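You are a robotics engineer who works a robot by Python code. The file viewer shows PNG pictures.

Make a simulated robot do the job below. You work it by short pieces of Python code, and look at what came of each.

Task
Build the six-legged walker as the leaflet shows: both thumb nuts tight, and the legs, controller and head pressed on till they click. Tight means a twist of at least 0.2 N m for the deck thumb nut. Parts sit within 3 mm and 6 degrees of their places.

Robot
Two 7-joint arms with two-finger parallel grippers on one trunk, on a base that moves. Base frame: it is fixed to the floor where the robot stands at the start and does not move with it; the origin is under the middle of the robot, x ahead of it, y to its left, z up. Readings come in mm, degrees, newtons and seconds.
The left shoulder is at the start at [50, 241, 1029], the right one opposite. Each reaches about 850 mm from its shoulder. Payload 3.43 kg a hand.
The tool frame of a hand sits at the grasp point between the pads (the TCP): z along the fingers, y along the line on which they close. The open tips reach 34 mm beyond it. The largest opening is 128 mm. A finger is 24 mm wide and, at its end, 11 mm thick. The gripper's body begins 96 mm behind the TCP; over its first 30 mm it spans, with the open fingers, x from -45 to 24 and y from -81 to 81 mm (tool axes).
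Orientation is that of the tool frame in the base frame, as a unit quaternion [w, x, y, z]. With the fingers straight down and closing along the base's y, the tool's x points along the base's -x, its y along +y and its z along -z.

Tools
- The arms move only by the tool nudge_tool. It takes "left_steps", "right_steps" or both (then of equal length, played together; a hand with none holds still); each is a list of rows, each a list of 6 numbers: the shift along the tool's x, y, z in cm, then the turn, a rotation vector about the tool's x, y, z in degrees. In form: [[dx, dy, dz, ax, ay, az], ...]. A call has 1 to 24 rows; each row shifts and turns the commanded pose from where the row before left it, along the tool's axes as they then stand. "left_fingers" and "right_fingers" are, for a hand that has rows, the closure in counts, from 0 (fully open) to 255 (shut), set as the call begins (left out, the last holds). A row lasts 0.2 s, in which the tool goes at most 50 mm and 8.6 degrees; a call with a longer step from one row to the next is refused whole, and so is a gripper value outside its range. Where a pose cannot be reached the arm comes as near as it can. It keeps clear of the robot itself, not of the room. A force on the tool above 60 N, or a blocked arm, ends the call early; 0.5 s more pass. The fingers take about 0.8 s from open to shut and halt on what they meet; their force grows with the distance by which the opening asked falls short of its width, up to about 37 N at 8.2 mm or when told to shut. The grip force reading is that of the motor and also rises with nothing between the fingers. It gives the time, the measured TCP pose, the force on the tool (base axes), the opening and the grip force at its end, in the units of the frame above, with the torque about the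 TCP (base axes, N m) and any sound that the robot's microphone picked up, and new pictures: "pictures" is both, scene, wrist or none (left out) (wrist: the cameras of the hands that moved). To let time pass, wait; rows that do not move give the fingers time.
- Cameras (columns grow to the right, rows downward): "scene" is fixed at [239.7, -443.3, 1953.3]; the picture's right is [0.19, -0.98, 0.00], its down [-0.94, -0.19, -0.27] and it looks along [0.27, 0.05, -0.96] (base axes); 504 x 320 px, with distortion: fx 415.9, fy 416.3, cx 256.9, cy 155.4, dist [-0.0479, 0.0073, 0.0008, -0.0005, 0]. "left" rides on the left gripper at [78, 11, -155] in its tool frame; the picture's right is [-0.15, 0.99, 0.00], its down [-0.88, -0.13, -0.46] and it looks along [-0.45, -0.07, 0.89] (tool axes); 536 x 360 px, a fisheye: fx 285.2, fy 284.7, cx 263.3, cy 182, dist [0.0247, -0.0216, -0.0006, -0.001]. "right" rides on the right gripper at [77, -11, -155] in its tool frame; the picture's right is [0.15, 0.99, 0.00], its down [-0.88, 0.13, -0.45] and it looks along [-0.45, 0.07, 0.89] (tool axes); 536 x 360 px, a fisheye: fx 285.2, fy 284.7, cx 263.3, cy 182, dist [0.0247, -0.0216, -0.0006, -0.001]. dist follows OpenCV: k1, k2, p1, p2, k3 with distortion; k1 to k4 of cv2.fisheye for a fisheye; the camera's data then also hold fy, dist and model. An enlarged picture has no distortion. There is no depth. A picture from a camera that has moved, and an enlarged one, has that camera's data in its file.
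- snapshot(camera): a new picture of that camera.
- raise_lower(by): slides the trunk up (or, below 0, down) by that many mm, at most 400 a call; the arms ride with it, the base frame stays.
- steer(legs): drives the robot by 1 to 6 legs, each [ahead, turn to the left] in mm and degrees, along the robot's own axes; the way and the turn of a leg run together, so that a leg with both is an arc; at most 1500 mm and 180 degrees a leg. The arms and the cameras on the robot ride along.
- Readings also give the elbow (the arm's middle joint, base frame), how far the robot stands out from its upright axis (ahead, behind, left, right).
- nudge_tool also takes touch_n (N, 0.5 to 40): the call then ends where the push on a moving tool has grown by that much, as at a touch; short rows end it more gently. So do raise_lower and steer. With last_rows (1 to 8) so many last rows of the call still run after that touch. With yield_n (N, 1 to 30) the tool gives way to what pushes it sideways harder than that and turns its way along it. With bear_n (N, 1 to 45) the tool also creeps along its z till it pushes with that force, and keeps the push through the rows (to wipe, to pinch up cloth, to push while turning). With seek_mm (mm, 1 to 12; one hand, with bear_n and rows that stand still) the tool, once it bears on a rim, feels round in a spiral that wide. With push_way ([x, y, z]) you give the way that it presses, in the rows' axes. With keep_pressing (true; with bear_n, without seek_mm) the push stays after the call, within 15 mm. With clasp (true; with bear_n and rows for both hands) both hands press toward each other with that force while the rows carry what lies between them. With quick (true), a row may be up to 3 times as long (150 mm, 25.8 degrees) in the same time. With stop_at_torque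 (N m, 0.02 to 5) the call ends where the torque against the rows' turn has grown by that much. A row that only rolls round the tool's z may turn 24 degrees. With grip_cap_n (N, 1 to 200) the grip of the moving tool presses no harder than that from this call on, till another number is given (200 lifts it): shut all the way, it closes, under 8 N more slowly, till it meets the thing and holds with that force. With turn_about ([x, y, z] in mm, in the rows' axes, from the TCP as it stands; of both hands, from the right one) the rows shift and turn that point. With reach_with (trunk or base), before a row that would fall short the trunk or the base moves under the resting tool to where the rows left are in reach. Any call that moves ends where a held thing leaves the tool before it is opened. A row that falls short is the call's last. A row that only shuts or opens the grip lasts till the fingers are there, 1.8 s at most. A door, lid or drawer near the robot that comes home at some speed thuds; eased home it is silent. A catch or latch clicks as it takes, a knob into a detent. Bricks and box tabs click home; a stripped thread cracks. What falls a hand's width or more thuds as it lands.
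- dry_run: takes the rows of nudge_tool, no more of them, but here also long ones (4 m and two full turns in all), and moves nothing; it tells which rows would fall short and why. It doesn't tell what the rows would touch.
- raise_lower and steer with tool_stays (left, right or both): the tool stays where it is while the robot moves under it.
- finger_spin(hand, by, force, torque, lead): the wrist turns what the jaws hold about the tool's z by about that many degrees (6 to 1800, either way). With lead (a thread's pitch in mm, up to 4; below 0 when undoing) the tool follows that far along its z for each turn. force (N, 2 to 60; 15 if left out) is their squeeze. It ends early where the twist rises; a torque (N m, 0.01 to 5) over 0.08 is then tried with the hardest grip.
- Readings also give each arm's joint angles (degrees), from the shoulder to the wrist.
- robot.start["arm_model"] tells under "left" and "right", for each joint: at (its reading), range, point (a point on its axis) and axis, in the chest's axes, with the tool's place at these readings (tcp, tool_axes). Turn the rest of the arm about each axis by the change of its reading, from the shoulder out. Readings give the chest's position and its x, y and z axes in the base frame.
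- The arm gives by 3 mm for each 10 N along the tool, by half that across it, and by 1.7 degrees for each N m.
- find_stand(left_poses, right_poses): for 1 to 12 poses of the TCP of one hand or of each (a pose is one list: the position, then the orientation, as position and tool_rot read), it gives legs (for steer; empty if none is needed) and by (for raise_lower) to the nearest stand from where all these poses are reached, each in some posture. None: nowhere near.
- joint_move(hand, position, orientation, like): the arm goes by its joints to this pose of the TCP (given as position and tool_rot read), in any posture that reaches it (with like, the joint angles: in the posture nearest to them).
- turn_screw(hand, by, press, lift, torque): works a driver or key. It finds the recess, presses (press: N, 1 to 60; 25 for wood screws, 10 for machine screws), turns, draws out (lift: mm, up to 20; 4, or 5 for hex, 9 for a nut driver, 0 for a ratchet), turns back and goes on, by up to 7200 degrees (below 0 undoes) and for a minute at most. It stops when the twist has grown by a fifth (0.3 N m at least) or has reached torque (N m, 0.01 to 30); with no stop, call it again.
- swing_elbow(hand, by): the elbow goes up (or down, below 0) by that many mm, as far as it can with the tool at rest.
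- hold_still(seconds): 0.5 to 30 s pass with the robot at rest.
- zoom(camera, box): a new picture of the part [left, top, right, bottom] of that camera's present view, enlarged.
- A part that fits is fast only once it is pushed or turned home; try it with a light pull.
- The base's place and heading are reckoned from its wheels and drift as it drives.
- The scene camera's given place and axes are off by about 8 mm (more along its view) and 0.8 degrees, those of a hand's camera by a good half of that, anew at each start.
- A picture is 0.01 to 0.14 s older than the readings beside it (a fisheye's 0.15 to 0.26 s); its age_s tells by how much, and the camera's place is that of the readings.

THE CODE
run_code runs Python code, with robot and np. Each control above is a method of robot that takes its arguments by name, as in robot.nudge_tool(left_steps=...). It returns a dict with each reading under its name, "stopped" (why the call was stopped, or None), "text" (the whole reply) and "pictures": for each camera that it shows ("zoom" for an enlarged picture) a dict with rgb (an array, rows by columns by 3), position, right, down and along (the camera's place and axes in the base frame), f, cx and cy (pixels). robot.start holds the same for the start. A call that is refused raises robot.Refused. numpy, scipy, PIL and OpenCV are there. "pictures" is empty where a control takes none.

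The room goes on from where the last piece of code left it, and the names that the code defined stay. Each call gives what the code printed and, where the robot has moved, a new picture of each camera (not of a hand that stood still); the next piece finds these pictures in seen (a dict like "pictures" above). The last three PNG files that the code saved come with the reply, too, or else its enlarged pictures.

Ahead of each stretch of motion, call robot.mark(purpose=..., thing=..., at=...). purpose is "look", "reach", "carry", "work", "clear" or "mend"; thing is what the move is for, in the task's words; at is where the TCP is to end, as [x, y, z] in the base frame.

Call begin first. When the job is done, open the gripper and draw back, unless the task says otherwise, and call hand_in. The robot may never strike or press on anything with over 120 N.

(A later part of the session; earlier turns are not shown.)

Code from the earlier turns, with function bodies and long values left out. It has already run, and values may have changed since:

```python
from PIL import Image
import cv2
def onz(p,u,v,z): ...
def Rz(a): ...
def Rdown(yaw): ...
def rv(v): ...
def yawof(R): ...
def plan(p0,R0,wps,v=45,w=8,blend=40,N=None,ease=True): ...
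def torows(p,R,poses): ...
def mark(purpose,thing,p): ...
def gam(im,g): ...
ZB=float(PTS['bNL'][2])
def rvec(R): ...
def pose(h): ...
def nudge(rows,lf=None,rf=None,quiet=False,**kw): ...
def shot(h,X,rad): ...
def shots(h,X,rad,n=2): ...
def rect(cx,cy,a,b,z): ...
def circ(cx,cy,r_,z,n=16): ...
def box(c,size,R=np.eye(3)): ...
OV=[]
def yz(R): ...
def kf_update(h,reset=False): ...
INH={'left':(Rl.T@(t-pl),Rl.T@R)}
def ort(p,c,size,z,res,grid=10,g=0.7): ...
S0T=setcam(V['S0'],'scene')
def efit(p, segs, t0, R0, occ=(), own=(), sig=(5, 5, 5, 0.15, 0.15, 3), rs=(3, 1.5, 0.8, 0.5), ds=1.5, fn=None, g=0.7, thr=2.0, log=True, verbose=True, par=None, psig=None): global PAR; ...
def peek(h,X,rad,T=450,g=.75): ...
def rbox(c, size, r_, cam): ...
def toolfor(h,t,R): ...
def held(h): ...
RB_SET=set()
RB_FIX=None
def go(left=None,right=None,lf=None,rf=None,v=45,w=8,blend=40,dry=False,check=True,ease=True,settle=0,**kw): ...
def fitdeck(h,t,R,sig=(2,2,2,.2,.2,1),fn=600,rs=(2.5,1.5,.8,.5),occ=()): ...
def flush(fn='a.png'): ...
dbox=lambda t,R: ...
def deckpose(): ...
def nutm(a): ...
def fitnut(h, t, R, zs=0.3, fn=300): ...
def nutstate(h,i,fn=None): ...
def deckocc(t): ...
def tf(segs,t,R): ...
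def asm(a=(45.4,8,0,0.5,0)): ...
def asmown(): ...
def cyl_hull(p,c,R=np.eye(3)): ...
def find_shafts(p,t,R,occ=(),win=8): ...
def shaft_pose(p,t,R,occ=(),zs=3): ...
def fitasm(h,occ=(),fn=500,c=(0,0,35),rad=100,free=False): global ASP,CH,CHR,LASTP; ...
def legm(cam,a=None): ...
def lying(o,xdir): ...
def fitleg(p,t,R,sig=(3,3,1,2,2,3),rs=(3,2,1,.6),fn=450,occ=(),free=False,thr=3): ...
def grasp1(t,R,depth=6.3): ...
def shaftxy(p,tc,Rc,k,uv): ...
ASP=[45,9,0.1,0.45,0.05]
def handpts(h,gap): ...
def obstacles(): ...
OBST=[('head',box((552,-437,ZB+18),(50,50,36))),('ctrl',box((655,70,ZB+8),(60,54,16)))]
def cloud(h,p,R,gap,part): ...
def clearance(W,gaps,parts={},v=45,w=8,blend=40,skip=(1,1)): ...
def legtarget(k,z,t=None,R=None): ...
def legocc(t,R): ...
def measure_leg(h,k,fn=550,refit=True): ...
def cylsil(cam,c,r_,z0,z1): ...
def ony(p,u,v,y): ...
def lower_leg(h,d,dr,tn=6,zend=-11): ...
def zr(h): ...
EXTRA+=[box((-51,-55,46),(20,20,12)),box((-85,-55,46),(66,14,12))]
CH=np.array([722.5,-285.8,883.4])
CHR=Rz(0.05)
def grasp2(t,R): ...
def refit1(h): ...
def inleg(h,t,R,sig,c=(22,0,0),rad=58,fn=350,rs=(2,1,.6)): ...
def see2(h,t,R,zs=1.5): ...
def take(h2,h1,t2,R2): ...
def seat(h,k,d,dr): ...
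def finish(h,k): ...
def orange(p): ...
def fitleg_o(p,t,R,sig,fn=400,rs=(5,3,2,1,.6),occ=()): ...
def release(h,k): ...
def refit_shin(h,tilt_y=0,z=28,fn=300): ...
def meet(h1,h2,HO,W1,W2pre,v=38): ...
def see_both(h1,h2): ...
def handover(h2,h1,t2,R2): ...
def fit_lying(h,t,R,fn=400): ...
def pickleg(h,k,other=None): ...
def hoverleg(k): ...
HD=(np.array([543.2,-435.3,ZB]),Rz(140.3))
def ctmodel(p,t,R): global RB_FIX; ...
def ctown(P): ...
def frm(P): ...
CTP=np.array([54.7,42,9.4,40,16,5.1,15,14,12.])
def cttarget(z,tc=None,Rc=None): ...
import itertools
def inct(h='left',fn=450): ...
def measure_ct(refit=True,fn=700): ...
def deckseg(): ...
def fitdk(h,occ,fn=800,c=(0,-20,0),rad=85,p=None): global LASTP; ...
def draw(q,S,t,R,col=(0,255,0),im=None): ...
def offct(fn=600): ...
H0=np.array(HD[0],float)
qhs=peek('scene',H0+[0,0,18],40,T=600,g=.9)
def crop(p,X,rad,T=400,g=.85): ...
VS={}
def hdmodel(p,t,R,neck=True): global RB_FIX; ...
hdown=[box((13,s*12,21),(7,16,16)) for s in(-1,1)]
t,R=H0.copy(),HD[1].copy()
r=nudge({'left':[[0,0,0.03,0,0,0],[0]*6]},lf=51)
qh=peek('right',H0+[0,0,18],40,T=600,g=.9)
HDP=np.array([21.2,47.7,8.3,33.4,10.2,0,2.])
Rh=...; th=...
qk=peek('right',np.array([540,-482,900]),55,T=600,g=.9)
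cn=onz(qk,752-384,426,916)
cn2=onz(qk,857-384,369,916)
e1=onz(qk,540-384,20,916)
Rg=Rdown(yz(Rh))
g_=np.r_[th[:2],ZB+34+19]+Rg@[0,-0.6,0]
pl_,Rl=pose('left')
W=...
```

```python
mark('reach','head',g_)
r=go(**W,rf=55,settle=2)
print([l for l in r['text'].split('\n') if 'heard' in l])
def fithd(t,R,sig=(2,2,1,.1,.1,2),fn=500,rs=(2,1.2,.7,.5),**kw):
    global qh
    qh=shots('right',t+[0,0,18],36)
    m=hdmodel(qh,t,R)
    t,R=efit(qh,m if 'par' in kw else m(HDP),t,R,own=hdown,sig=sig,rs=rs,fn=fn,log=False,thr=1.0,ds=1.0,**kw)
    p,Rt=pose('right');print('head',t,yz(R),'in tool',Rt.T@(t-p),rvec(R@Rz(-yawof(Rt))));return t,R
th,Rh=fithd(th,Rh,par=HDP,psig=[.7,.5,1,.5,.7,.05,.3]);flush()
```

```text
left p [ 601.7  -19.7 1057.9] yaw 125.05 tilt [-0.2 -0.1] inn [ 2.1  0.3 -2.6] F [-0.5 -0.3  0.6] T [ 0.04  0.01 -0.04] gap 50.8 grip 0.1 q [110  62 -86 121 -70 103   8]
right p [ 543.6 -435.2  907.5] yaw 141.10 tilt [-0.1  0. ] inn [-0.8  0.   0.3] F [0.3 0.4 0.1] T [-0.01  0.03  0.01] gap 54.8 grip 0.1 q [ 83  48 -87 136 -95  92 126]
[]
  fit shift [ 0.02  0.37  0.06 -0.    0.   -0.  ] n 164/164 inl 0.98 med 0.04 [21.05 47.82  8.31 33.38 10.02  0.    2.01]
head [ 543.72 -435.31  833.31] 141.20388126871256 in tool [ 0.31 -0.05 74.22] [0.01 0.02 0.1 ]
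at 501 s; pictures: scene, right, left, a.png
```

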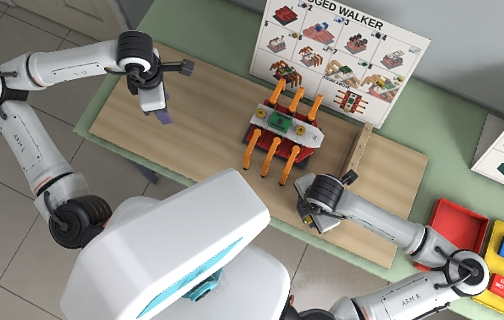

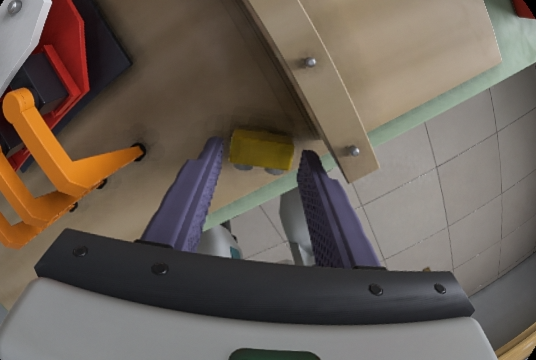

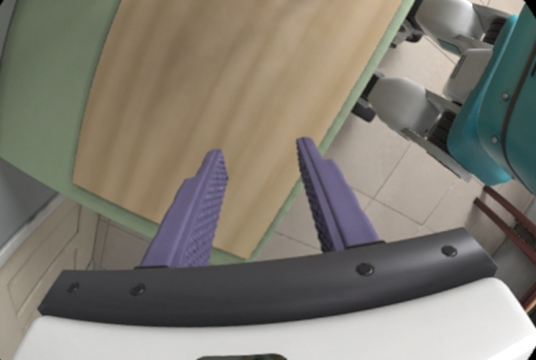

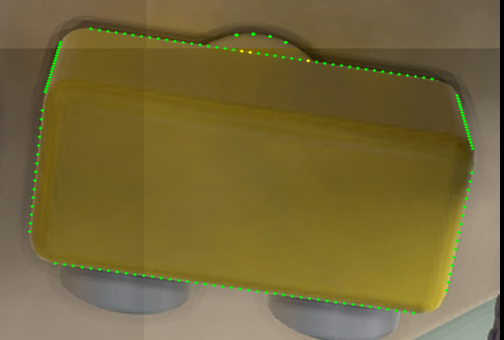

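```python
HDP=PAR.copy()
p,Rt=pose('right');g_=np.r_[th[:2],ZB+34+19]+Rt@[0,-0.2,0]
r=nudge({'right':torows(p,Rt,plan(p,Rt,[(g_,Rdown(yz(Rh)))],5,4,ease=False))},touch_n=4)
if not r['stopped']:
    r=nudge({'right':[[0]*6]*4},rf=36)
    th,Rh=fithd(th,Rh,sig=(2,2,1,1,1,2))
flush()
```

```text
right p [ 544.2 -435.2  885.7] yaw 141.18 tilt [-0.1 -0. ] inn [ 1.  -0.2 -1.5] F [ 0.8 -0.1  0.1] T [0.01 0.03 0.01] gap 54.8 grip 0.0 q [ 80  48 -89 135 -99  90 125]
right p [ 544.4 -435.3  885.5] yaw 141.17 tilt [-0.1 -0. ] inn [ 0.5 -0.  -0.8] F [ 0.   0.6 -0.8] T [ 0.01 -0.01  0.02] gap 46.8 grip 37.0 q [ 80  48 -89 135 -99  90 125]
  fit shift [-0.23  0.95 -0.22  0.28  0.3   0.15] n 96/164 inl 1.00 med 0.04 
head [ 543.5  -434.36  833.09] 141.3580321982512 in tool [-1.19 -0.22 52.36] [0.29 0.32 0.18]
at 504 s; pictures: scene, right, a.png
```

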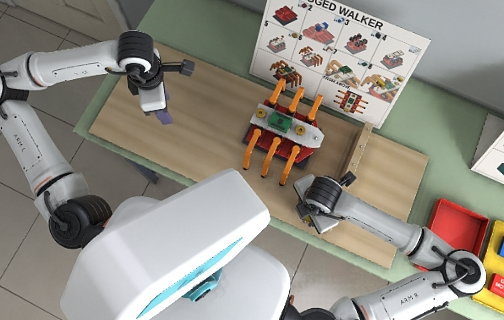

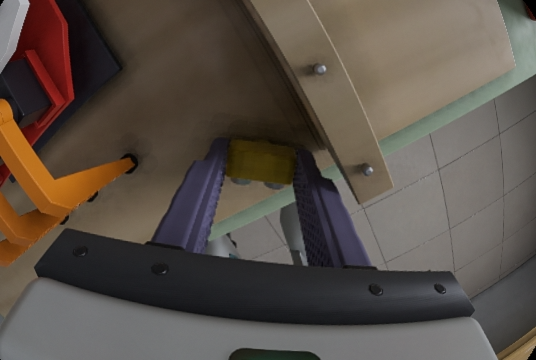

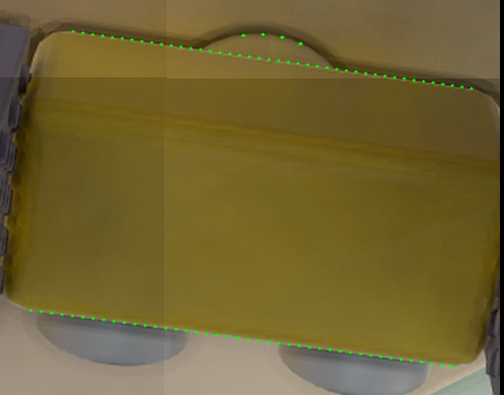

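```python
p,Rt=pose('right');INH['right']=(Rt.T@(th-p),Rt.T@Rh)
def neck(P):
    nr,nx,ny=P;c=[(nx+nr*np.cos(a),ny+nr*np.sin(a),0.3) for a in np.pi+np.radians(np.linspace(-38,38,13))];return [(c[i],c[i+1]) for i in range(12)]
qn=peek('right',th+Rh@[-8,0,3],12,T=700,g=.8)
efit(qn,neck,th,Rh,sig=(.01,.01,.01,.01,.01,.01),rs=(.6,.4,.3),fn=600,log=False,thr=.5,par=[10,0,0],psig=[2,2,1],ds=.5)
flush()
PIN=np.array([0.0,-101.5,0])
DKC=CH+CHR@[0.1,12.45,45]+[-.3,-.7,.3]
def hdtarget(z,td=None,Rd=None):
    td=DKC if td is None else td;Rd=CHR if Rd is None else Rd
    return td+Rd@(PIN+[0,0,z]),Rd@Rz(-90)
g_,Rg=toolfor('right',*hdtarget(17));print(g_,yawof(Rg))
W={'right':[(np.r_[p[:2],1010],Rt,30),(np.r_[640,-420,1035],Rdown(205),40),(np.r_[g_[:2],1030],Rg,15),(g_,Rg)]}
part=np.array(list(itertools.product((-11,17),(-24,24),(0,33))))
OBST[:]=[o for o in OBST if o[0]!='head']
clearance(W,{'right':47},{'right':part});go(**W,dry=True)
print([(np.round(x[0]),round(yawof(x[1]))) for x in plan(p,Rt,W['right'],45,8,40)])
```

```text
fit shift [ 0.  0.  0. -0. -0. -0.] n 12/12 inl 1.00 med 0.06 [10.21  0.16 -0.09]
[ 721.72 -375.59  997.9 ] -90.33071843404178
('right', 'board') [21, 64, 99, 99, 99, 99, 99, 99, 99, 99, 99, 99, 99, 99, 99, 99, 99, 99, 99, 99, 99]
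('right', 'rack') [6, 10, 26, 41, 46, 49, 53, 57, 60, 62, 64, 67, 69, 73, 76, 81, 86, 91, 97, 93, 89]
('right', 'chassis') [66, 79, 82, 79, 72, 64, 57, 51, 47, 43, 41, 39, 38, 37, 37, 36, 35, 35, 33, 15, 2]
21 rows; every row is in reach
[(array([ 544., -435.,  907.]), 141), (array([ 544., -435.,  950.]), 141), (array([ 546., -435.,  994.]), 142), (array([ 557., -433., 1012.]), 150), (array([ 569., -431., 1016.]), 158), (array([ 580., -430., 1019.]), 165), (array([ 592., -428., 1022.]), 173), (array([ 604., -426., 1025.]), -179), (array([ 615., -424., 1028.]), -172), (array([ 626., -421., 1031.]), -164), (array([ 637., -418., 1032.]), -156), (array([ 648., -415., 1033.]), -149), (array([ 658., -410., 1034.]), -141), (array([ 668., -405., 1033.]), -133), (array([ 677., -400., 1033.]), -125), (array([ 687., -394., 1032.]), -118), (array([ 697., -389., 1032.]), -110), (array([ 707., -384., 1031.]), -102), (array([ 716., -379., 1029.]), -95), (array([ 722., -376., 1011.]), -90), (array([ 722., -376.,  998.]), -90)]
at 504 s; pictures: scene, a.png
```

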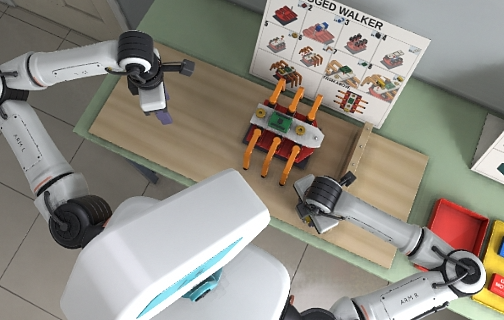

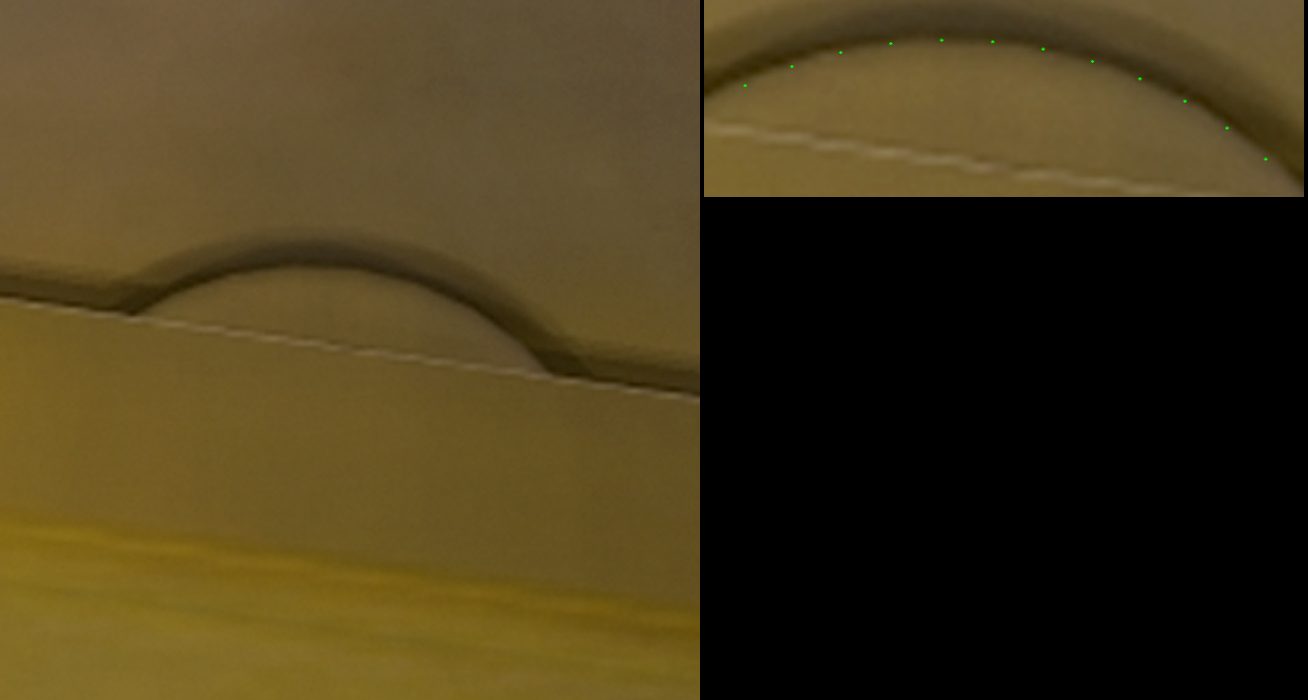

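```python
mark('carry','head',g_-[0,0,17])
r=go(**W,settle=3)
def inhd(fn=400):
    t,R=held('right');t,R=fithd(t,R,sig=(.7,.3,.5,.5,.5,.5),fn=fn,rs=(1,.7,.5));p,Rt=pose('right');INH['right']=(Rt.T@(t-p),Rt.T@R);return t,R
def offhd(fn=700):
    global DKC
    t,R=held('right');occ=[box(t+R@[3,0,20],(28,49,28),R),box(t+[0,0,4],(21,21,9)),box(DKC+[0,0,7],(42.5,55,15))]
    td,Rd=fitdk('right',occ,fn,c=(0,-55,0),rad=80);DKC=td
    tp,Rp=hdtarget(0,td,Rd);d=Rd.T@(t-tp);dr=rvec(R@Rp.T);print('deck',td,rvec(Rd),'off',d,dr);return d,dr
inhd();d,dr=offhd();flush()
```

```text
right p [ 721.  -375.2  999.3] yaw -90.45 tilt [0.2 0.5] inn [-1.   0.6  1.8] F [ 0.4 -0.1 -0.1] T [ 0.02 -0.03  0.02] gap 46.8 grip 36.6 q [ 93  26 -81  91 -87 100 -25]
  fit shift [-0.01 -0.03 -0.03  0.03 -0.02 -0.06] n 96/164 inl 1.00 med 0.08 
head [ 720.93 -375.98  946.89] -90.31975689760274 in tool [-1.22 -0.22 52.4 ] [ 0.12 -0.11  0.13]
  fit shift [ 0.1  -0.18  0.96 -0.01 -0.01  0.32] n 359/863 inl 0.98 med 0.02 
deck [ 722.27 -274.43  929.18] [-0.01 -0.01  0.18] off [-1.65 -0.04 17.68] [ 0.13 -0.1  -0.5 ]
at 509 s; pictures: scene, right, a.png
```

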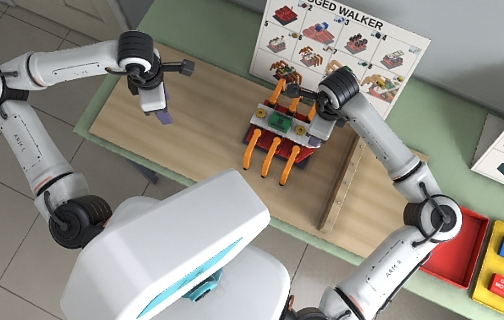

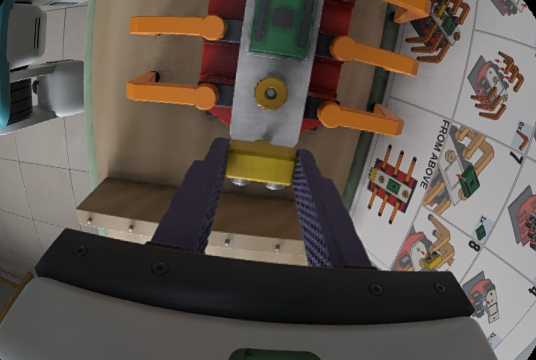

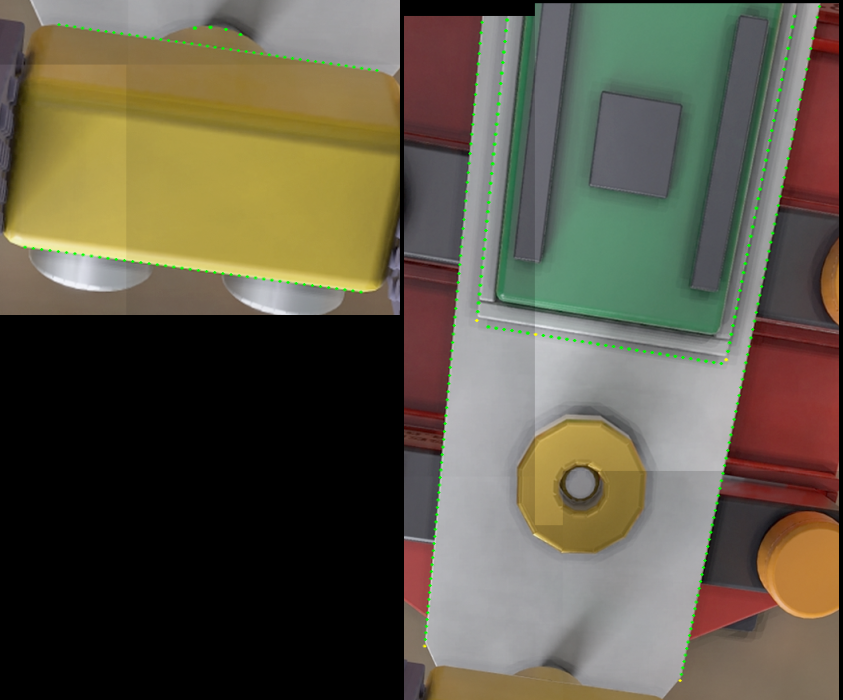

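```python
td,Rd=DKC.copy(),Rz(0.18)
q=peek('right',td+[0,-34,3],32,T=800);OV.clear()
im=draw(q,rect(0,0,43,55,2.7)+rect(0,0,49,61,2.7),td,Rd);im=draw(q,circ(0,-57,12.8,14,24),td,Rd,(255,0,0),im)
OV.append(im)
q=peek('right',td+[0,-96,3],32,T=800);OV.pop()
im=draw(q,deckseg()[:6]+circ(0,-101.5,4,0,12),td,Rd);OV.append(im)
flush()
t1,R1_=efit(LASTP,tf(rect(0,16,40,5.1,15)+rect(0,-16,40,5.1,15)+rect(0,0,14,14,12),np.zeros(3),Rz(-90)),td,Rd,sig=(2,2,1.5,.1,.1,.5),rs=(2,1,.5),log=False);print('ctrl',t1-td)
```

```text
fit shift [ 0.01  1.32  0.59 -0.    0.   -0.18] n 145/152 inl 0.59 med 0.19 
ctrl [0.01 1.32 0.59]
at 509 s; pictures: a.png
```

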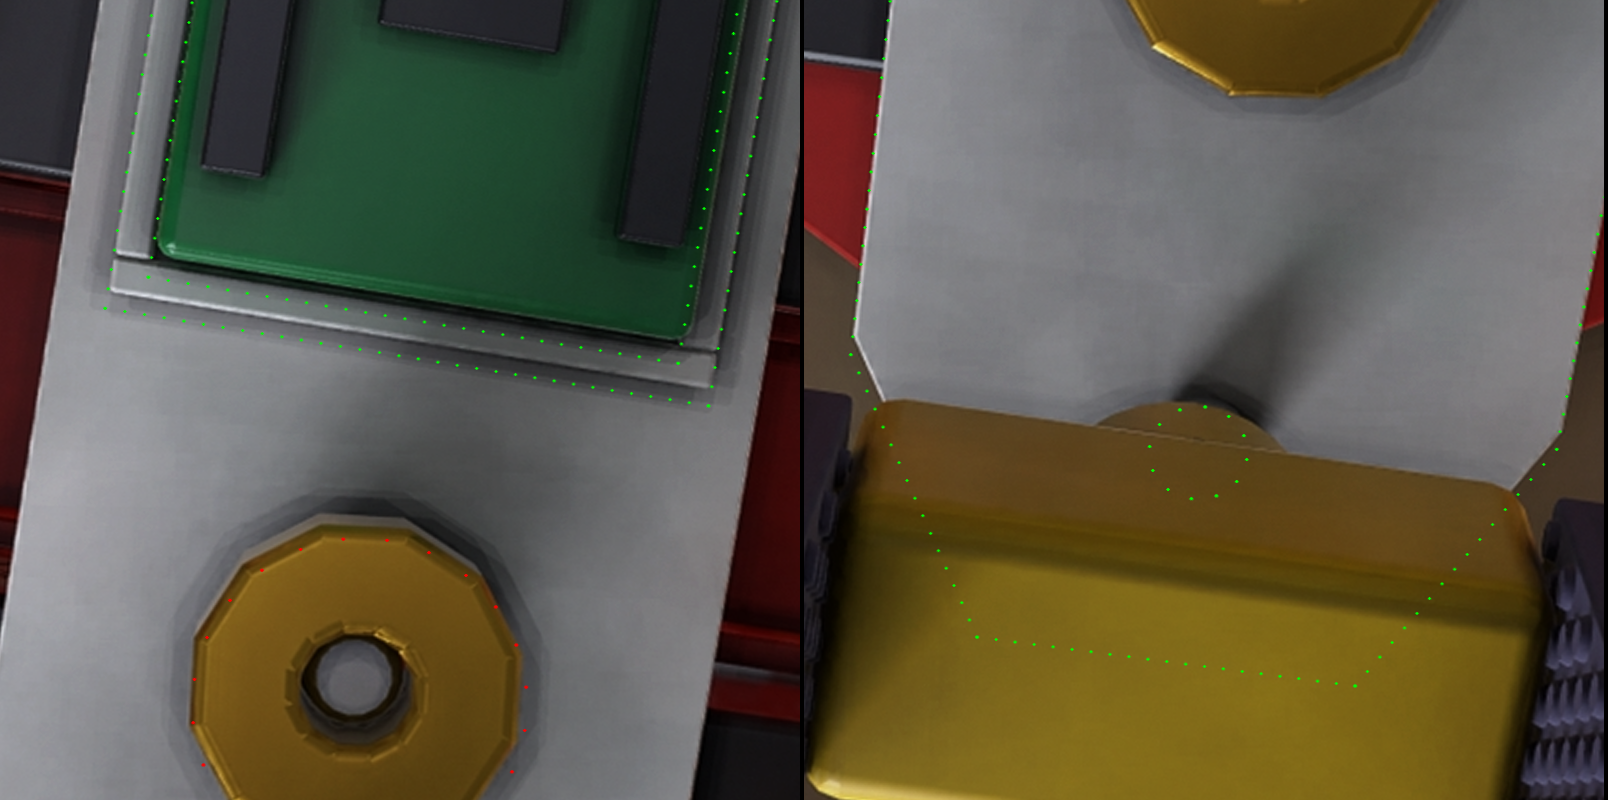

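```python
DKC=td+[0,1.45,0];DKR=Rd
def offhd(fn=800):
    global DKC,DKR,LASTP
    t,R=held('right');occ=[box(t+R@[3,0,21],(27,48,25),R),box(t+[0,0,4],(19,19,9))]
    LASTP=shots('right',DKC+[0,-55,0],80)
    S=deckseg()[:6]*2+rect(0,0,49,61,2.7)+tf(rect(0,16,40,5.1,15)+rect(0,-16,40,5.1,15)+rect(0,0,14,14,12),np.zeros(3),Rz(-90))
    own=[box((0,-57,7),(24,24,14)),box((0,0,4.5),(42,54.5,9))]
    DKC,DKR=efit(LASTP,S,DKC,DKR,occ=occ,own=own,sig=(1,1,1.,.15,.15,.5),rs=(.9,.6,.5),fn=fn,log=False,thr=2.5)
    tp,Rp=hdtarget(0,DKC,DKR);d=DKR.T@(t-tp);dr=rvec(R@Rp.T);print('deck',DKC,rvec(DKR),'off',d,dr);return d,dr
d,dr=offhd();flush()
```

```text
fit shift [-0.03 -0.06  0.26  0.02  0.   -0.  ] n 569/934 inl 0.89 med 0.03 
deck [ 722.24 -273.04  929.45] [0.02 0.   0.18] off [-1.63 -1.42 17.48] [ 0.09 -0.11 -0.5 ]
at 509 s; pictures: a.png
```

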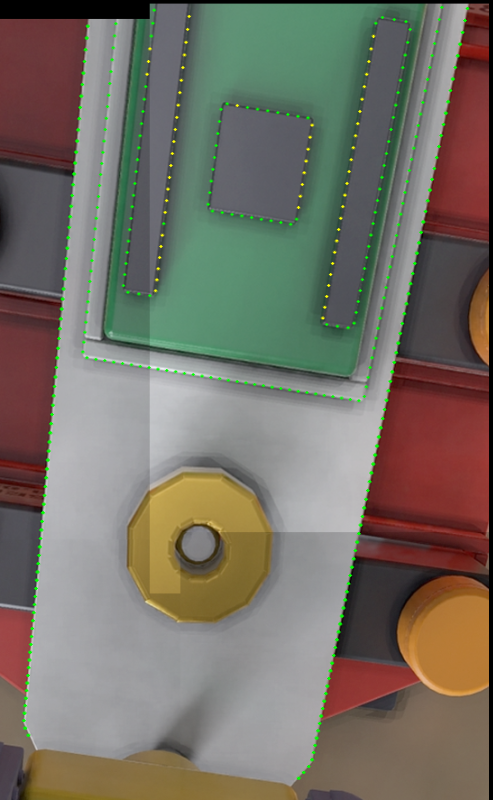

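```python
p,Rt=pose('right');t,_=held('right');Rn=rv([0,0,-dr[2]])@Rt;c=t+rv([0,0,-dr[2]])@(p-t)-DKR@[d[0],d[1],d[2]-11]
r=go(right=[(c,Rn)],v=4,settle=3,check=False)
d,dr=offhd(600);flush()
```

```text
right p [ 721.9 -373.8  992.8] yaw -90.00 tilt [0.2 0.5] inn [-1.6 -0.2 -0.1] F [ 1.  -0.6 -0.7] T [0.01 0.01 0.03] gap 46.8 grip 36.5 q [ 92  26 -81  91 -88  99 -25]
  fit shift [-0.33  0.66 -0.17 -0.02  0.02 -0.03] n 558/934 inl 0.90 med 0.03 
deck [ 721.91 -272.38  929.28] [0.   0.02 0.14] off [-0.33 -0.74 11.07] [ 0.13 -0.14 -0.01]
at 511 s; pictures: scene, right, a.png
```

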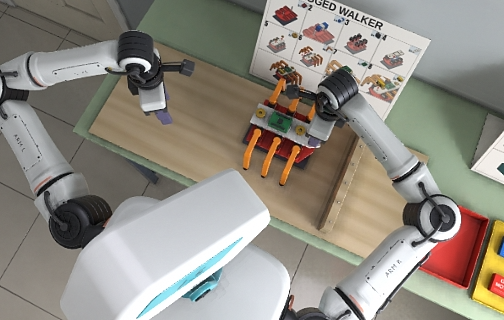

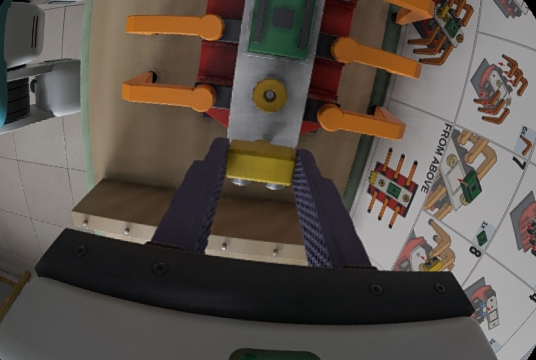

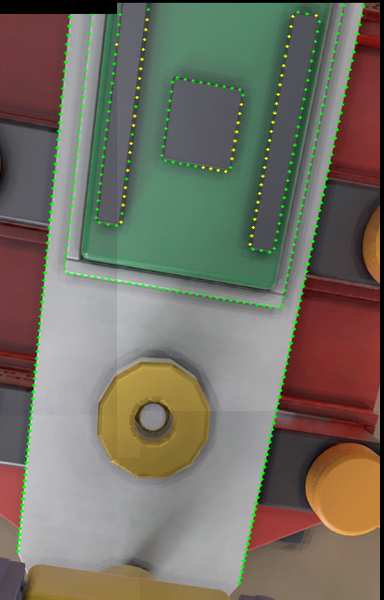

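```python
p,Rt=pose('right');c=p-DKR@[d[0],d[1],0]
mark('work','head',c-[0,0,d[2]])
P1=plan(p,Rt,[(c-[0,0,2],Rt)],2.0,4,ease=False);P2=plan(*P1[-1],[(c-[0,0,d[2]+5],Rt)],2.0,4,ease=False)
z0=zr('right')
r=nudge({'right':torows(p,Rt,P1+P2)},touch_n=9)
print(zr('right')-z0)
kf_update('right',True)
inhd();d,dr=offhd(600);flush()
```

```text
right p [ 722.6 -373.7  984.3] yaw -90.05 tilt [0.  0.4] inn [ 0.4 -0.6  7.6] F [-2.2 -1.6  0.3] T [-0.02  0.11  0.03] gap 46.8 grip 37.4 q [ 92  26 -82  90 -88  99 -26]
  t 512.8 stopped stopped in row 9 (right hand): the force on the tool changed by as much as was asked; the commanded pose now lies on the row's line, as far along as the tool got []
-8.417222621698784
  fit shift [-0.03  0.01 -0.03  0.04  0.    0.01] n 96/164 inl 1.00 med 0.02 
head [ 722.22 -374.67  931.83] -89.94416262169149 in tool [-1.21 -0.25 52.43] [-0.    0.24  0.14]
  fit shift [-0.05 -0.96  0.16  0.    0.02 -0.05] n 547/934 inl 0.90 med 0.03 
deck [ 721.86 -273.34  929.44] [0.   0.04 0.1 ] off [0.18 0.17 2.4 ] [-0.01  0.2  -0.04]
at 513 s; pictures: scene, right, a.png
```

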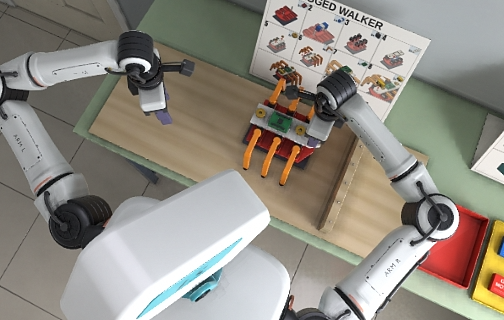

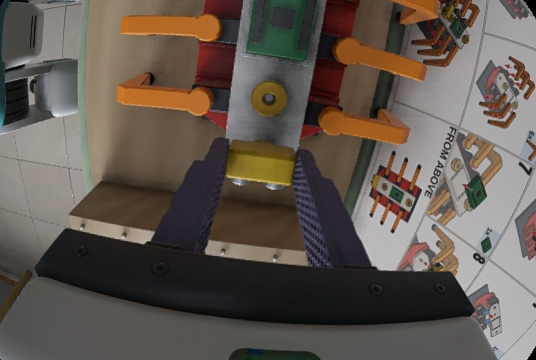

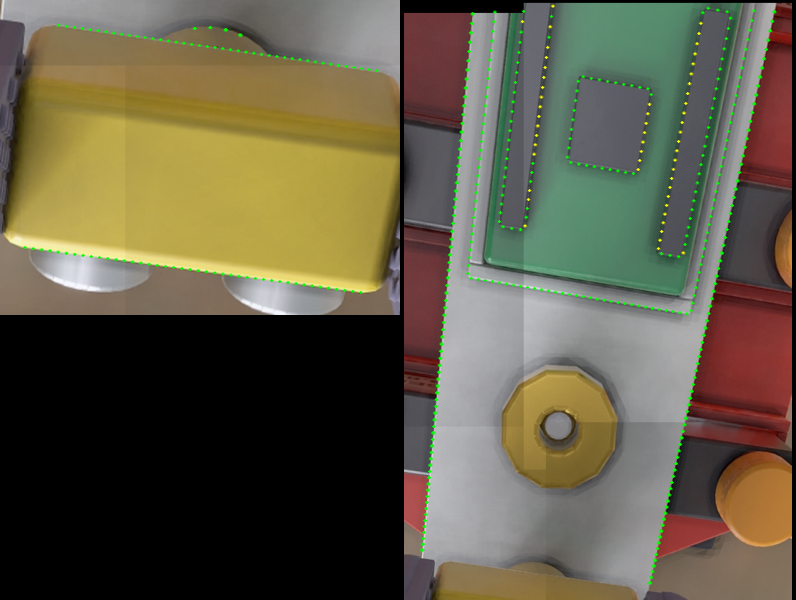

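```python
p,Rt=pose('right');c=p+[-0.25,-0.2,0]
mark('work','head',c-[0,0,2.4])
P1=plan(p,Rt,[(c-[0,0,1.5],Rt)],1.5,4,ease=False);P2=plan(*P1[-1],[(c-[0,0,10.5],Rt)],1.5,4,ease=False)
z0=zr('right')
r=nudge({'right':torows(p,Rt,P1+P2)},touch_n=18)
print(zr('right')-z0,[l for l in r['text'].split('\n') if 'heard' in l])
kf_update('right',True)
inhd();d,dr=offhd(600);flush()
```

```text
right p [ 722.3 -373.9  973.8] yaw -90.08 tilt [-0.1  0.3] inn [-0.4  1.7  7.2] F [-2.7 -3.7 15.3] T [-0.21  0.1  -0.01] gap 46.8 grip 36.8 q [ 91  26 -82  91 -89  98 -26]
  t 515.0 stopped None ['heard: snap']
-3.3398394616822316 ['heard: snap']
  fit shift [-0.06 -0.02 -0.02 -0.01 -0.    0.02] n 97/164 inl 1.00 med 0.02 
head [ 721.95 -373.2   928.47] -89.4120124273722 in tool [-1.23 -0.31 52.45] [-0.06 -0.28  0.16]
  fit shift [-0.29  0.1  -0.    0.    0.01  0.02] n 525/934 inl 0.89 med 0.02 
deck [ 721.57 -273.24  929.44] [0.01 0.05 0.12] off [ 0.17  1.53 -0.95] [-0.06 -0.33  0.47]
at 515 s; pictures: scene, right, a.png
```

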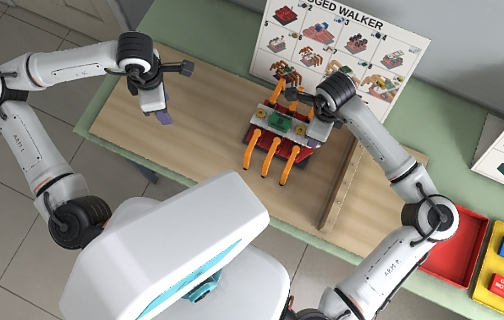

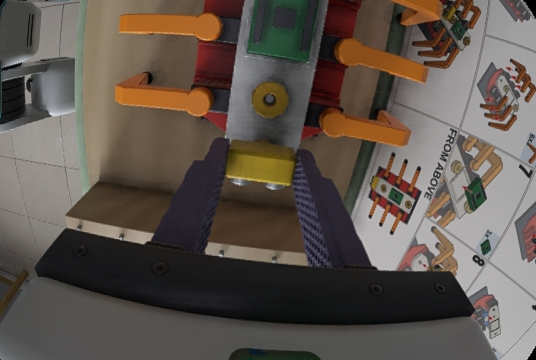

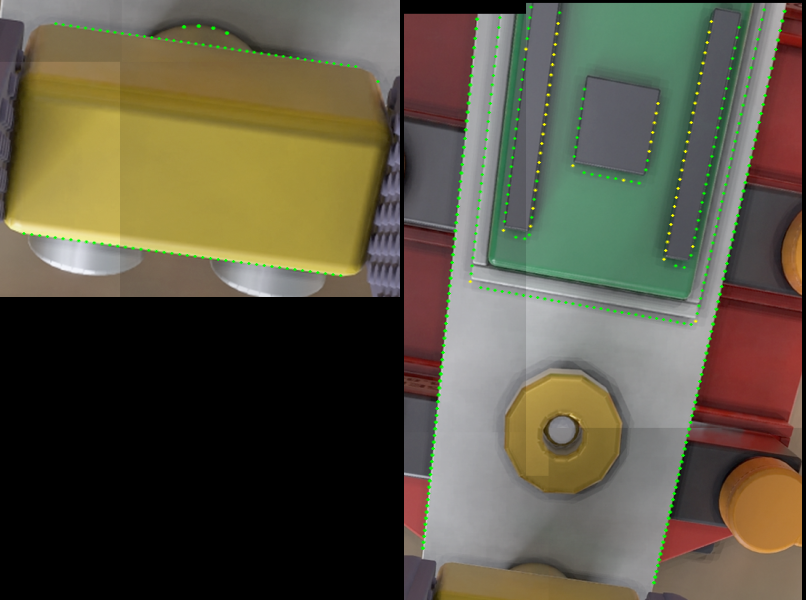

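```python
p,Rt=pose('right');mark('work','head',p)
v_=Rt.T@np.array([-0.3,-0.45,4.0])/10
r=nudge({'right':[[*(v_/2),0,0,0]]*2+[[0]*6]*2});print(r['right_mean force'])
F=r['right_mean force'][2];z0=zr('right')
if F>-1.5:
    r=nudge({'right':[[0,0,-0.04,0,0,0]]*int(6+max(F,0))},touch_n=2+max(F,0))
    print('rose',zr('right')-z0,[l for l in r['text'].split('\n') if 'heard' in l])
kf_update('right',True);flush()
```

```text
right p [ 721.6 -372.7  984.9] yaw -89.57 tilt [0.4 0.3] inn [ 1.2 -0.3 -3.8] F [-3.3 -0.5  8.1] T [-0.12  0.06 -0.03] gap 46.8 grip 36.8 q [ 91  26 -82  91 -89  98 -26]
[-2.84, 0.55, 7.78]
right p [ 721.6 -372.7  990.1] yaw -89.57 tilt [0.4 0.3] inn [ 0.8 -0.1 -8.9] F [-0.9  2.  -5.9] T [0.08 0.02 0.  ] gap 46.8 grip 36.7 q [ 91  26 -82  91 -89  98 -26]
rose 0.10948756492234679 []
at 519 s; pictures: scene, a.png
```

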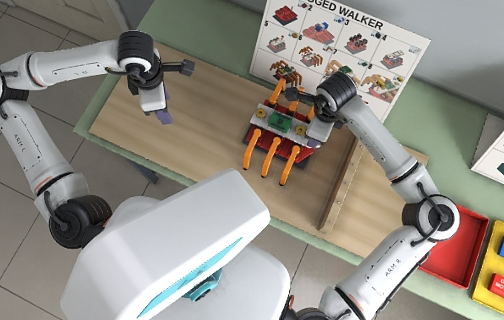

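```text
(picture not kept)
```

```python
mark('clear','head',np.array([600,-540,1070.]))
r=nudge({'right':[[0,0,0.17,0,0,0],[0]*6,[0]*6]},rf=66);kf_update('right',True)
print([l for l in r['text'].split('\n') if 'heard' in l])
# check all parts from here, with the robot still
q=shots('right',CH+[0,-30,40],150,3);OV.append(gam(q['rgb'],.8));print(q['rgb'].shape);flush();QF=q
```

```text
right p [ 722.9 -373.9  980.5] yaw -89.62 tilt [0.2 0.5] inn [ 1.  -2.2  1.9] F [ 0.1 -0.6 -0.2] T [ 0.02 -0.03  0.01] gap 65.9 grip 0.2 q [ 91  26 -82  91 -89  98 -26]
[]
(1861, 1957, 3)
at 519 s; pictures: scene, right, a.png
```

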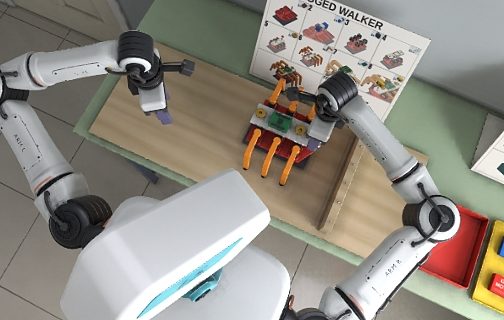

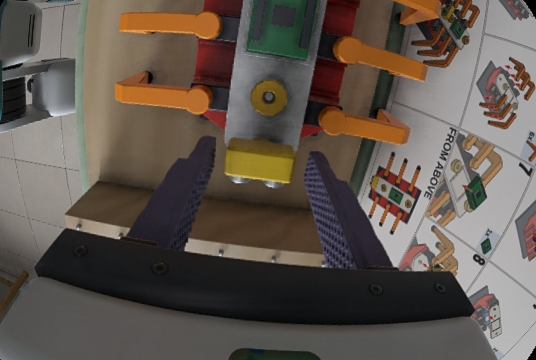

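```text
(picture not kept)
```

```python
EX0=list(EXTRA)
t0,R0_=CH+[0,1,0.5],CHR
LASTP=QF
occ=[box(DKC+[0,0,7],(42.5,55,15)),box(DKC+[0,-101.5,20],(48,30,28))]
tc,Rc=fitasm('right',occ,fn=500,c=(0,0,35),rad=100)
def checklegs(p,ks,tc,Rc,fn=260):
    out={}
    for k in ks:
        t,R=legtarget(k,-6,tc,Rc)
        try:
            t2,R2=fitleg(p,t,R,sig=(.5,.5,2,2,2,3),rs=(2,1.2,.8,.6),fn=fn,thr=3)
            print(k,'off',Rc.T@(t2-t),'rot',rvec(R2@R.T));out[k]=(t2,R2)
        except Exception as e: print(k,e)
    return out
L_=checklegs(QF,[(-1,-55),(-1,0),(1,-55),(1,0),(1,55)],tc,Rc);flush()
```

```text
shafts {} res [] shift [0. 0. 0. 0.]
  fit shift [ 0.08  1.01  0.34 -0.05  0.07  0.17] n 478/2209 inl 0.84 med 0.05 
asm [ 722.12 -285.7   883.57] [-0.05  0.07  0.02]
  fit shift [-0.04  0.15  0.13  0.78 -0.34  0.26] n 324/389 inl 0.75 med 0.15 
(-1, -55) off [-0.04  0.15  0.13] rot [ 0.78 -0.34  0.26]
  fit shift [ 0.05 -0.33  0.71 -0.42 -0.39 -0.01] n 189/258 inl 0.94 med 0.10 
(-1, 0) off [ 0.05 -0.34  0.71] rot [-0.42 -0.39 -0.01]
  fit shift [-0.05  0.28 -0.95 -0.37 -0.3   0.32] n 315/389 inl 0.89 med 0.07 
(1, -55) off [-0.05  0.28 -0.95] rot [-0.37 -0.3   0.32]
  fit shift [-0.39  0.04 -0.6  -0.49 -0.24  0.1 ] n 200/274 inl 0.83 med 0.13 
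(1, 0) off [-0.39  0.04 -0.6 ] rot [-0.49 -0.24  0.1 ]
  fit shift [-0.19  0.13  0.35  0.53 -0.63 -0.2 ] n 322/381 inl 0.72 med 0.14 
(1, 55) off [-0.19  0.12  0.35] rot [ 0.53 -0.63 -0.2 ]
at 519 s; pictures: a.png
```

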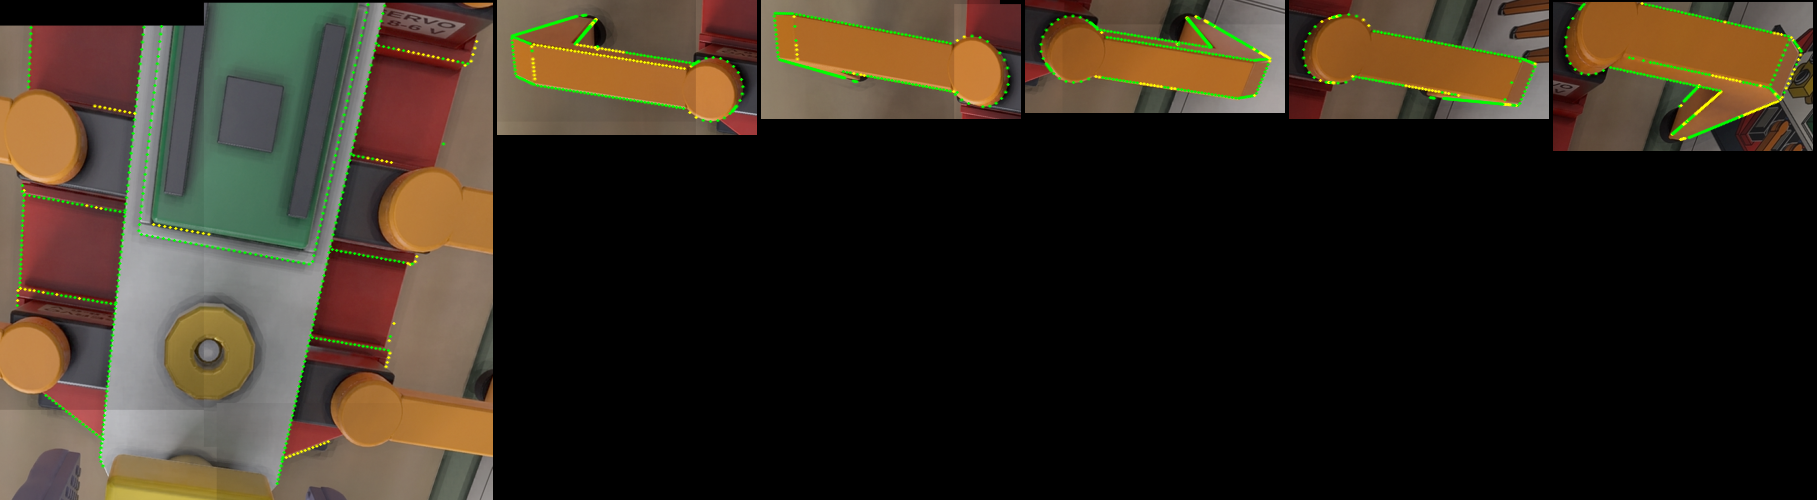

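```python
p,Rt=pose('right');ge=np.array([625,-510,1040.])
W={'right':[(p+[0,0,60],Rt,30),(ge,Rdown(180))]}
OBST.append(('head',box(DKC+[0,-104,17],(48,28,34))))
clearance(W,{'right':66});mark('clear','head',ge)
r=go(**W,settle=2)
print([l for l in r['text'].split('\n') if 'heard' in l])
q=shots('right',CH+[-40,0,30],125,3);QG=q
crop(q,CH+[-45,0,30],115,T=1100,g=.8);flush()
```

```text
('right', 'chassis') [25, 57, 63, 63, 63, 63, 63, 64, 67, 72, 78, 86, 92, 95]
('right', 'head') [8, 38, 43, 45, 51, 55, 59, 65, 72, 78, 85, 94, 99, 99]
right p [ 624.  -508.1 1040.4] yaw 179.76 tilt [ 0.1 -0.2] inn [-1.1  2.3  0.5] F [-0.2  0.9 -0.7] T [-0.    0.01  0.02] gap 65.9 grip 0.1 q [103  55 -83 117 -75 102  64]
[]
at 523 s; pictures: scene, right, a.png
```

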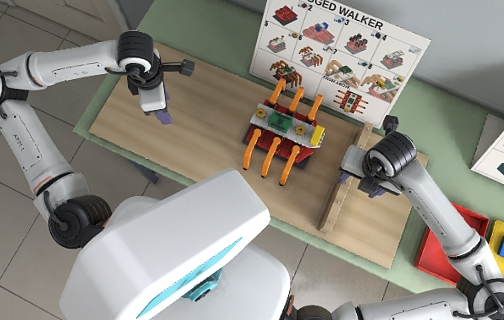

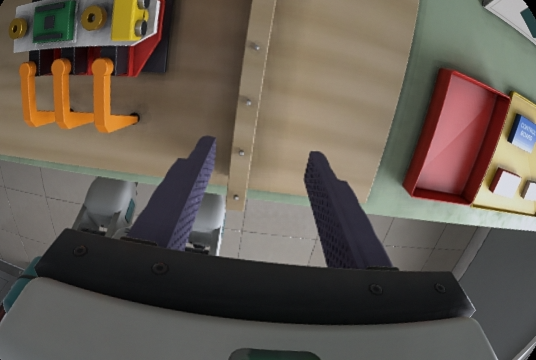

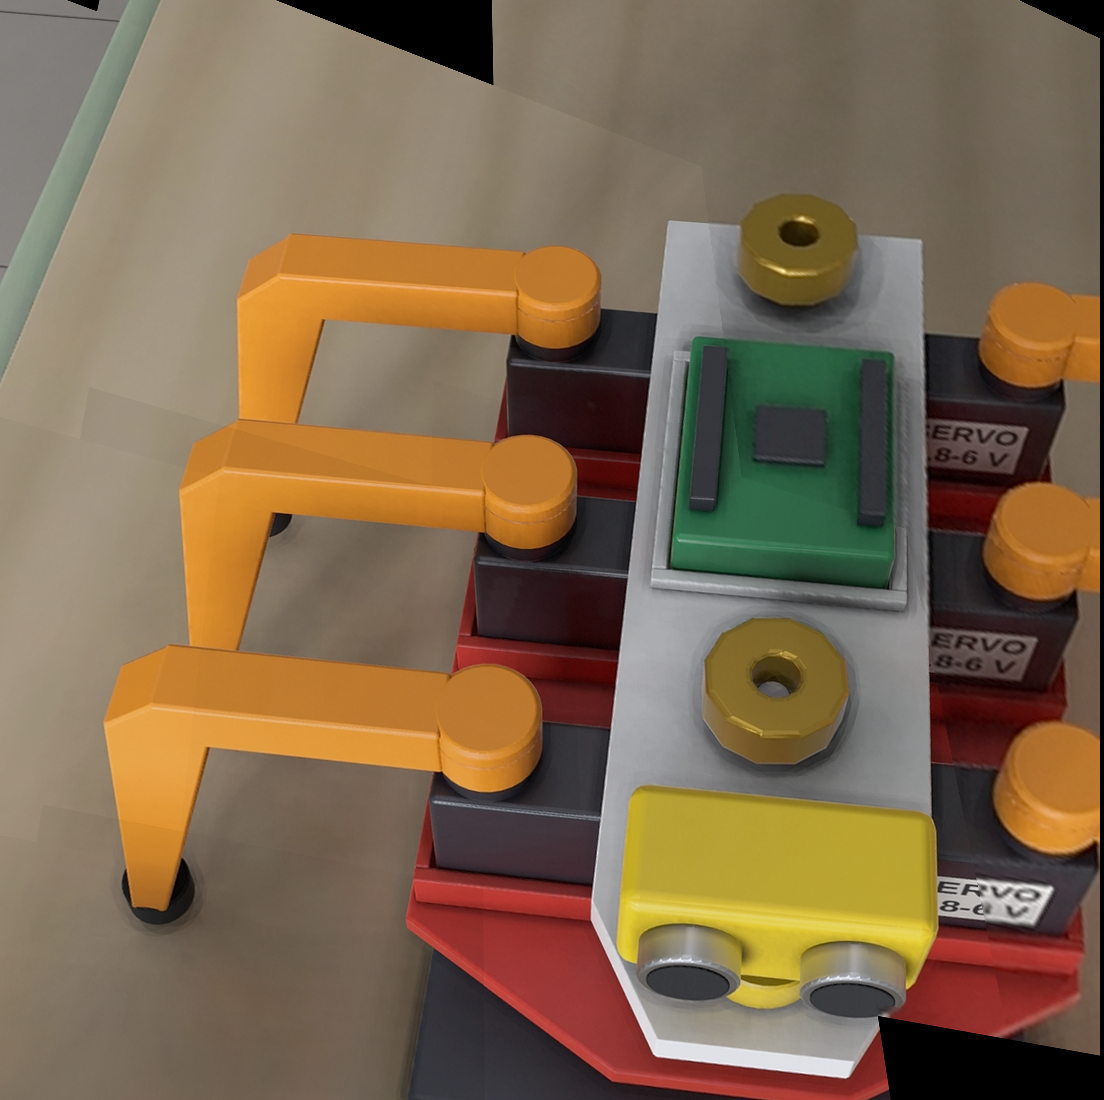

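```python
hdocc=[box(DKC+[0,0,7],(42.5,55,15)),box(DKC+[0,-104,20],(48,30,28))]
tc,Rc=efit(QG,asm(ASP),CH,CHR,own=asmown(),occ=hdocc+[(CH+c,hs,R) for c,hs,R in EXTRA],sig=(2,2,1,.2,.2,.5),rs=(2,1.2,.7,.5),log=False,thr=2.5)
print(tc,rvec(Rc))
L_=checklegs(QG,[(-1,-55),(-1,0),(-1,55)],tc,Rc,fn=300)
t0=tc+Rc@[0.1,12.45-101.5,45];R0_=Rc@Rz(-90)
t1,R1_=efit(QG,hdmodel(QG,t0,R0_)(HDP),t0,R0_,own=hdown,sig=(1,1,1.5,1,1,3),rs=(2,1.2,.7,.5),fn=300,log=False,thr=1.0,ds=1.0);print('head off',t1-t0,rvec(R1_@R0_.T))
t0=tc+Rc@[0.1,12.45,45]
t1,R1_=efit(QG,ctmodel(QG,t0,R0_)(CTP),t0,R0_,own=ctown(CTP),sig=(1,1,1.5,1,1,3),rs=(1.5,1.,.7,.5),fn=300,log=False,thr=2.0);print('ctrl off',t1-t0,rvec(R1_@R0_.T))
flush('a.png')
now=robot.snapshot(camera='scene')['pictures']['scene']['rgb'];st=robot.start['pictures']['scene']['rgb']
Image.fromarray(cv2.resize(np.vstack([st,now]),None,fx=2,fy=2,interpolation=cv2.INTER_CUBIC)).save('b.png')
qn=shot('scene',CH+[0,0,0],190)
Image.fromarray(np.hstack([ort(S0T,(740,-286),(340,340),ZB+8,2,grid=20,g=.8),ort(qn,(740,-286),(340,340),ZB+8,2,grid=20,g=.8)])).save('c.png')
```

```text
fit shift [ 0.95  0.05  0.76  0.08  0.09 -0.2 ] n 831/2209 inl 0.69 med 0.15 
[ 723.07 -285.64  884.33] [ 0.08  0.09 -0.18]
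  fit shift [-0.13 -0.45 -1.18 -0.43  0.5   0.22] n 248/257 inl 0.93 med 0.06 
(-1, -55) off [-0.12 -0.46 -1.18] rot [-0.43  0.5   0.22]
  fit shift [-0.39 -0.38 -1.08 -2.79  0.06 -0.06] n 228/257 inl 0.91 med 0.07 
(-1, 0) off [-0.39 -0.39 -1.09] rot [-2.79  0.06 -0.06]
  fit shift [-0.55 -0.36 -0.94 -3.04  0.35  0.79] n 214/257 inl 0.91 med 0.05 
(-1, 55) off [-0.55 -0.37 -0.94] rot [-3.04  0.35  0.79]
  fit shift [ 0.19 -0.22 -0.3   0.5  -0.1   0.52] n 127/164 inl 0.94 med 0.07 
head off [ 0.19 -0.22 -0.3 ] [ 0.5  -0.1   0.52]
  fit shift [-0.03 -0.12  1.6   0.86 -0.23  0.12] n 256/276 inl 0.87 med 0.07 
ctrl off [-0.03 -0.12  1.6 ] [ 0.86 -0.23  0.12]
at 523 s; pictures: a.png, b.png, c.png
```

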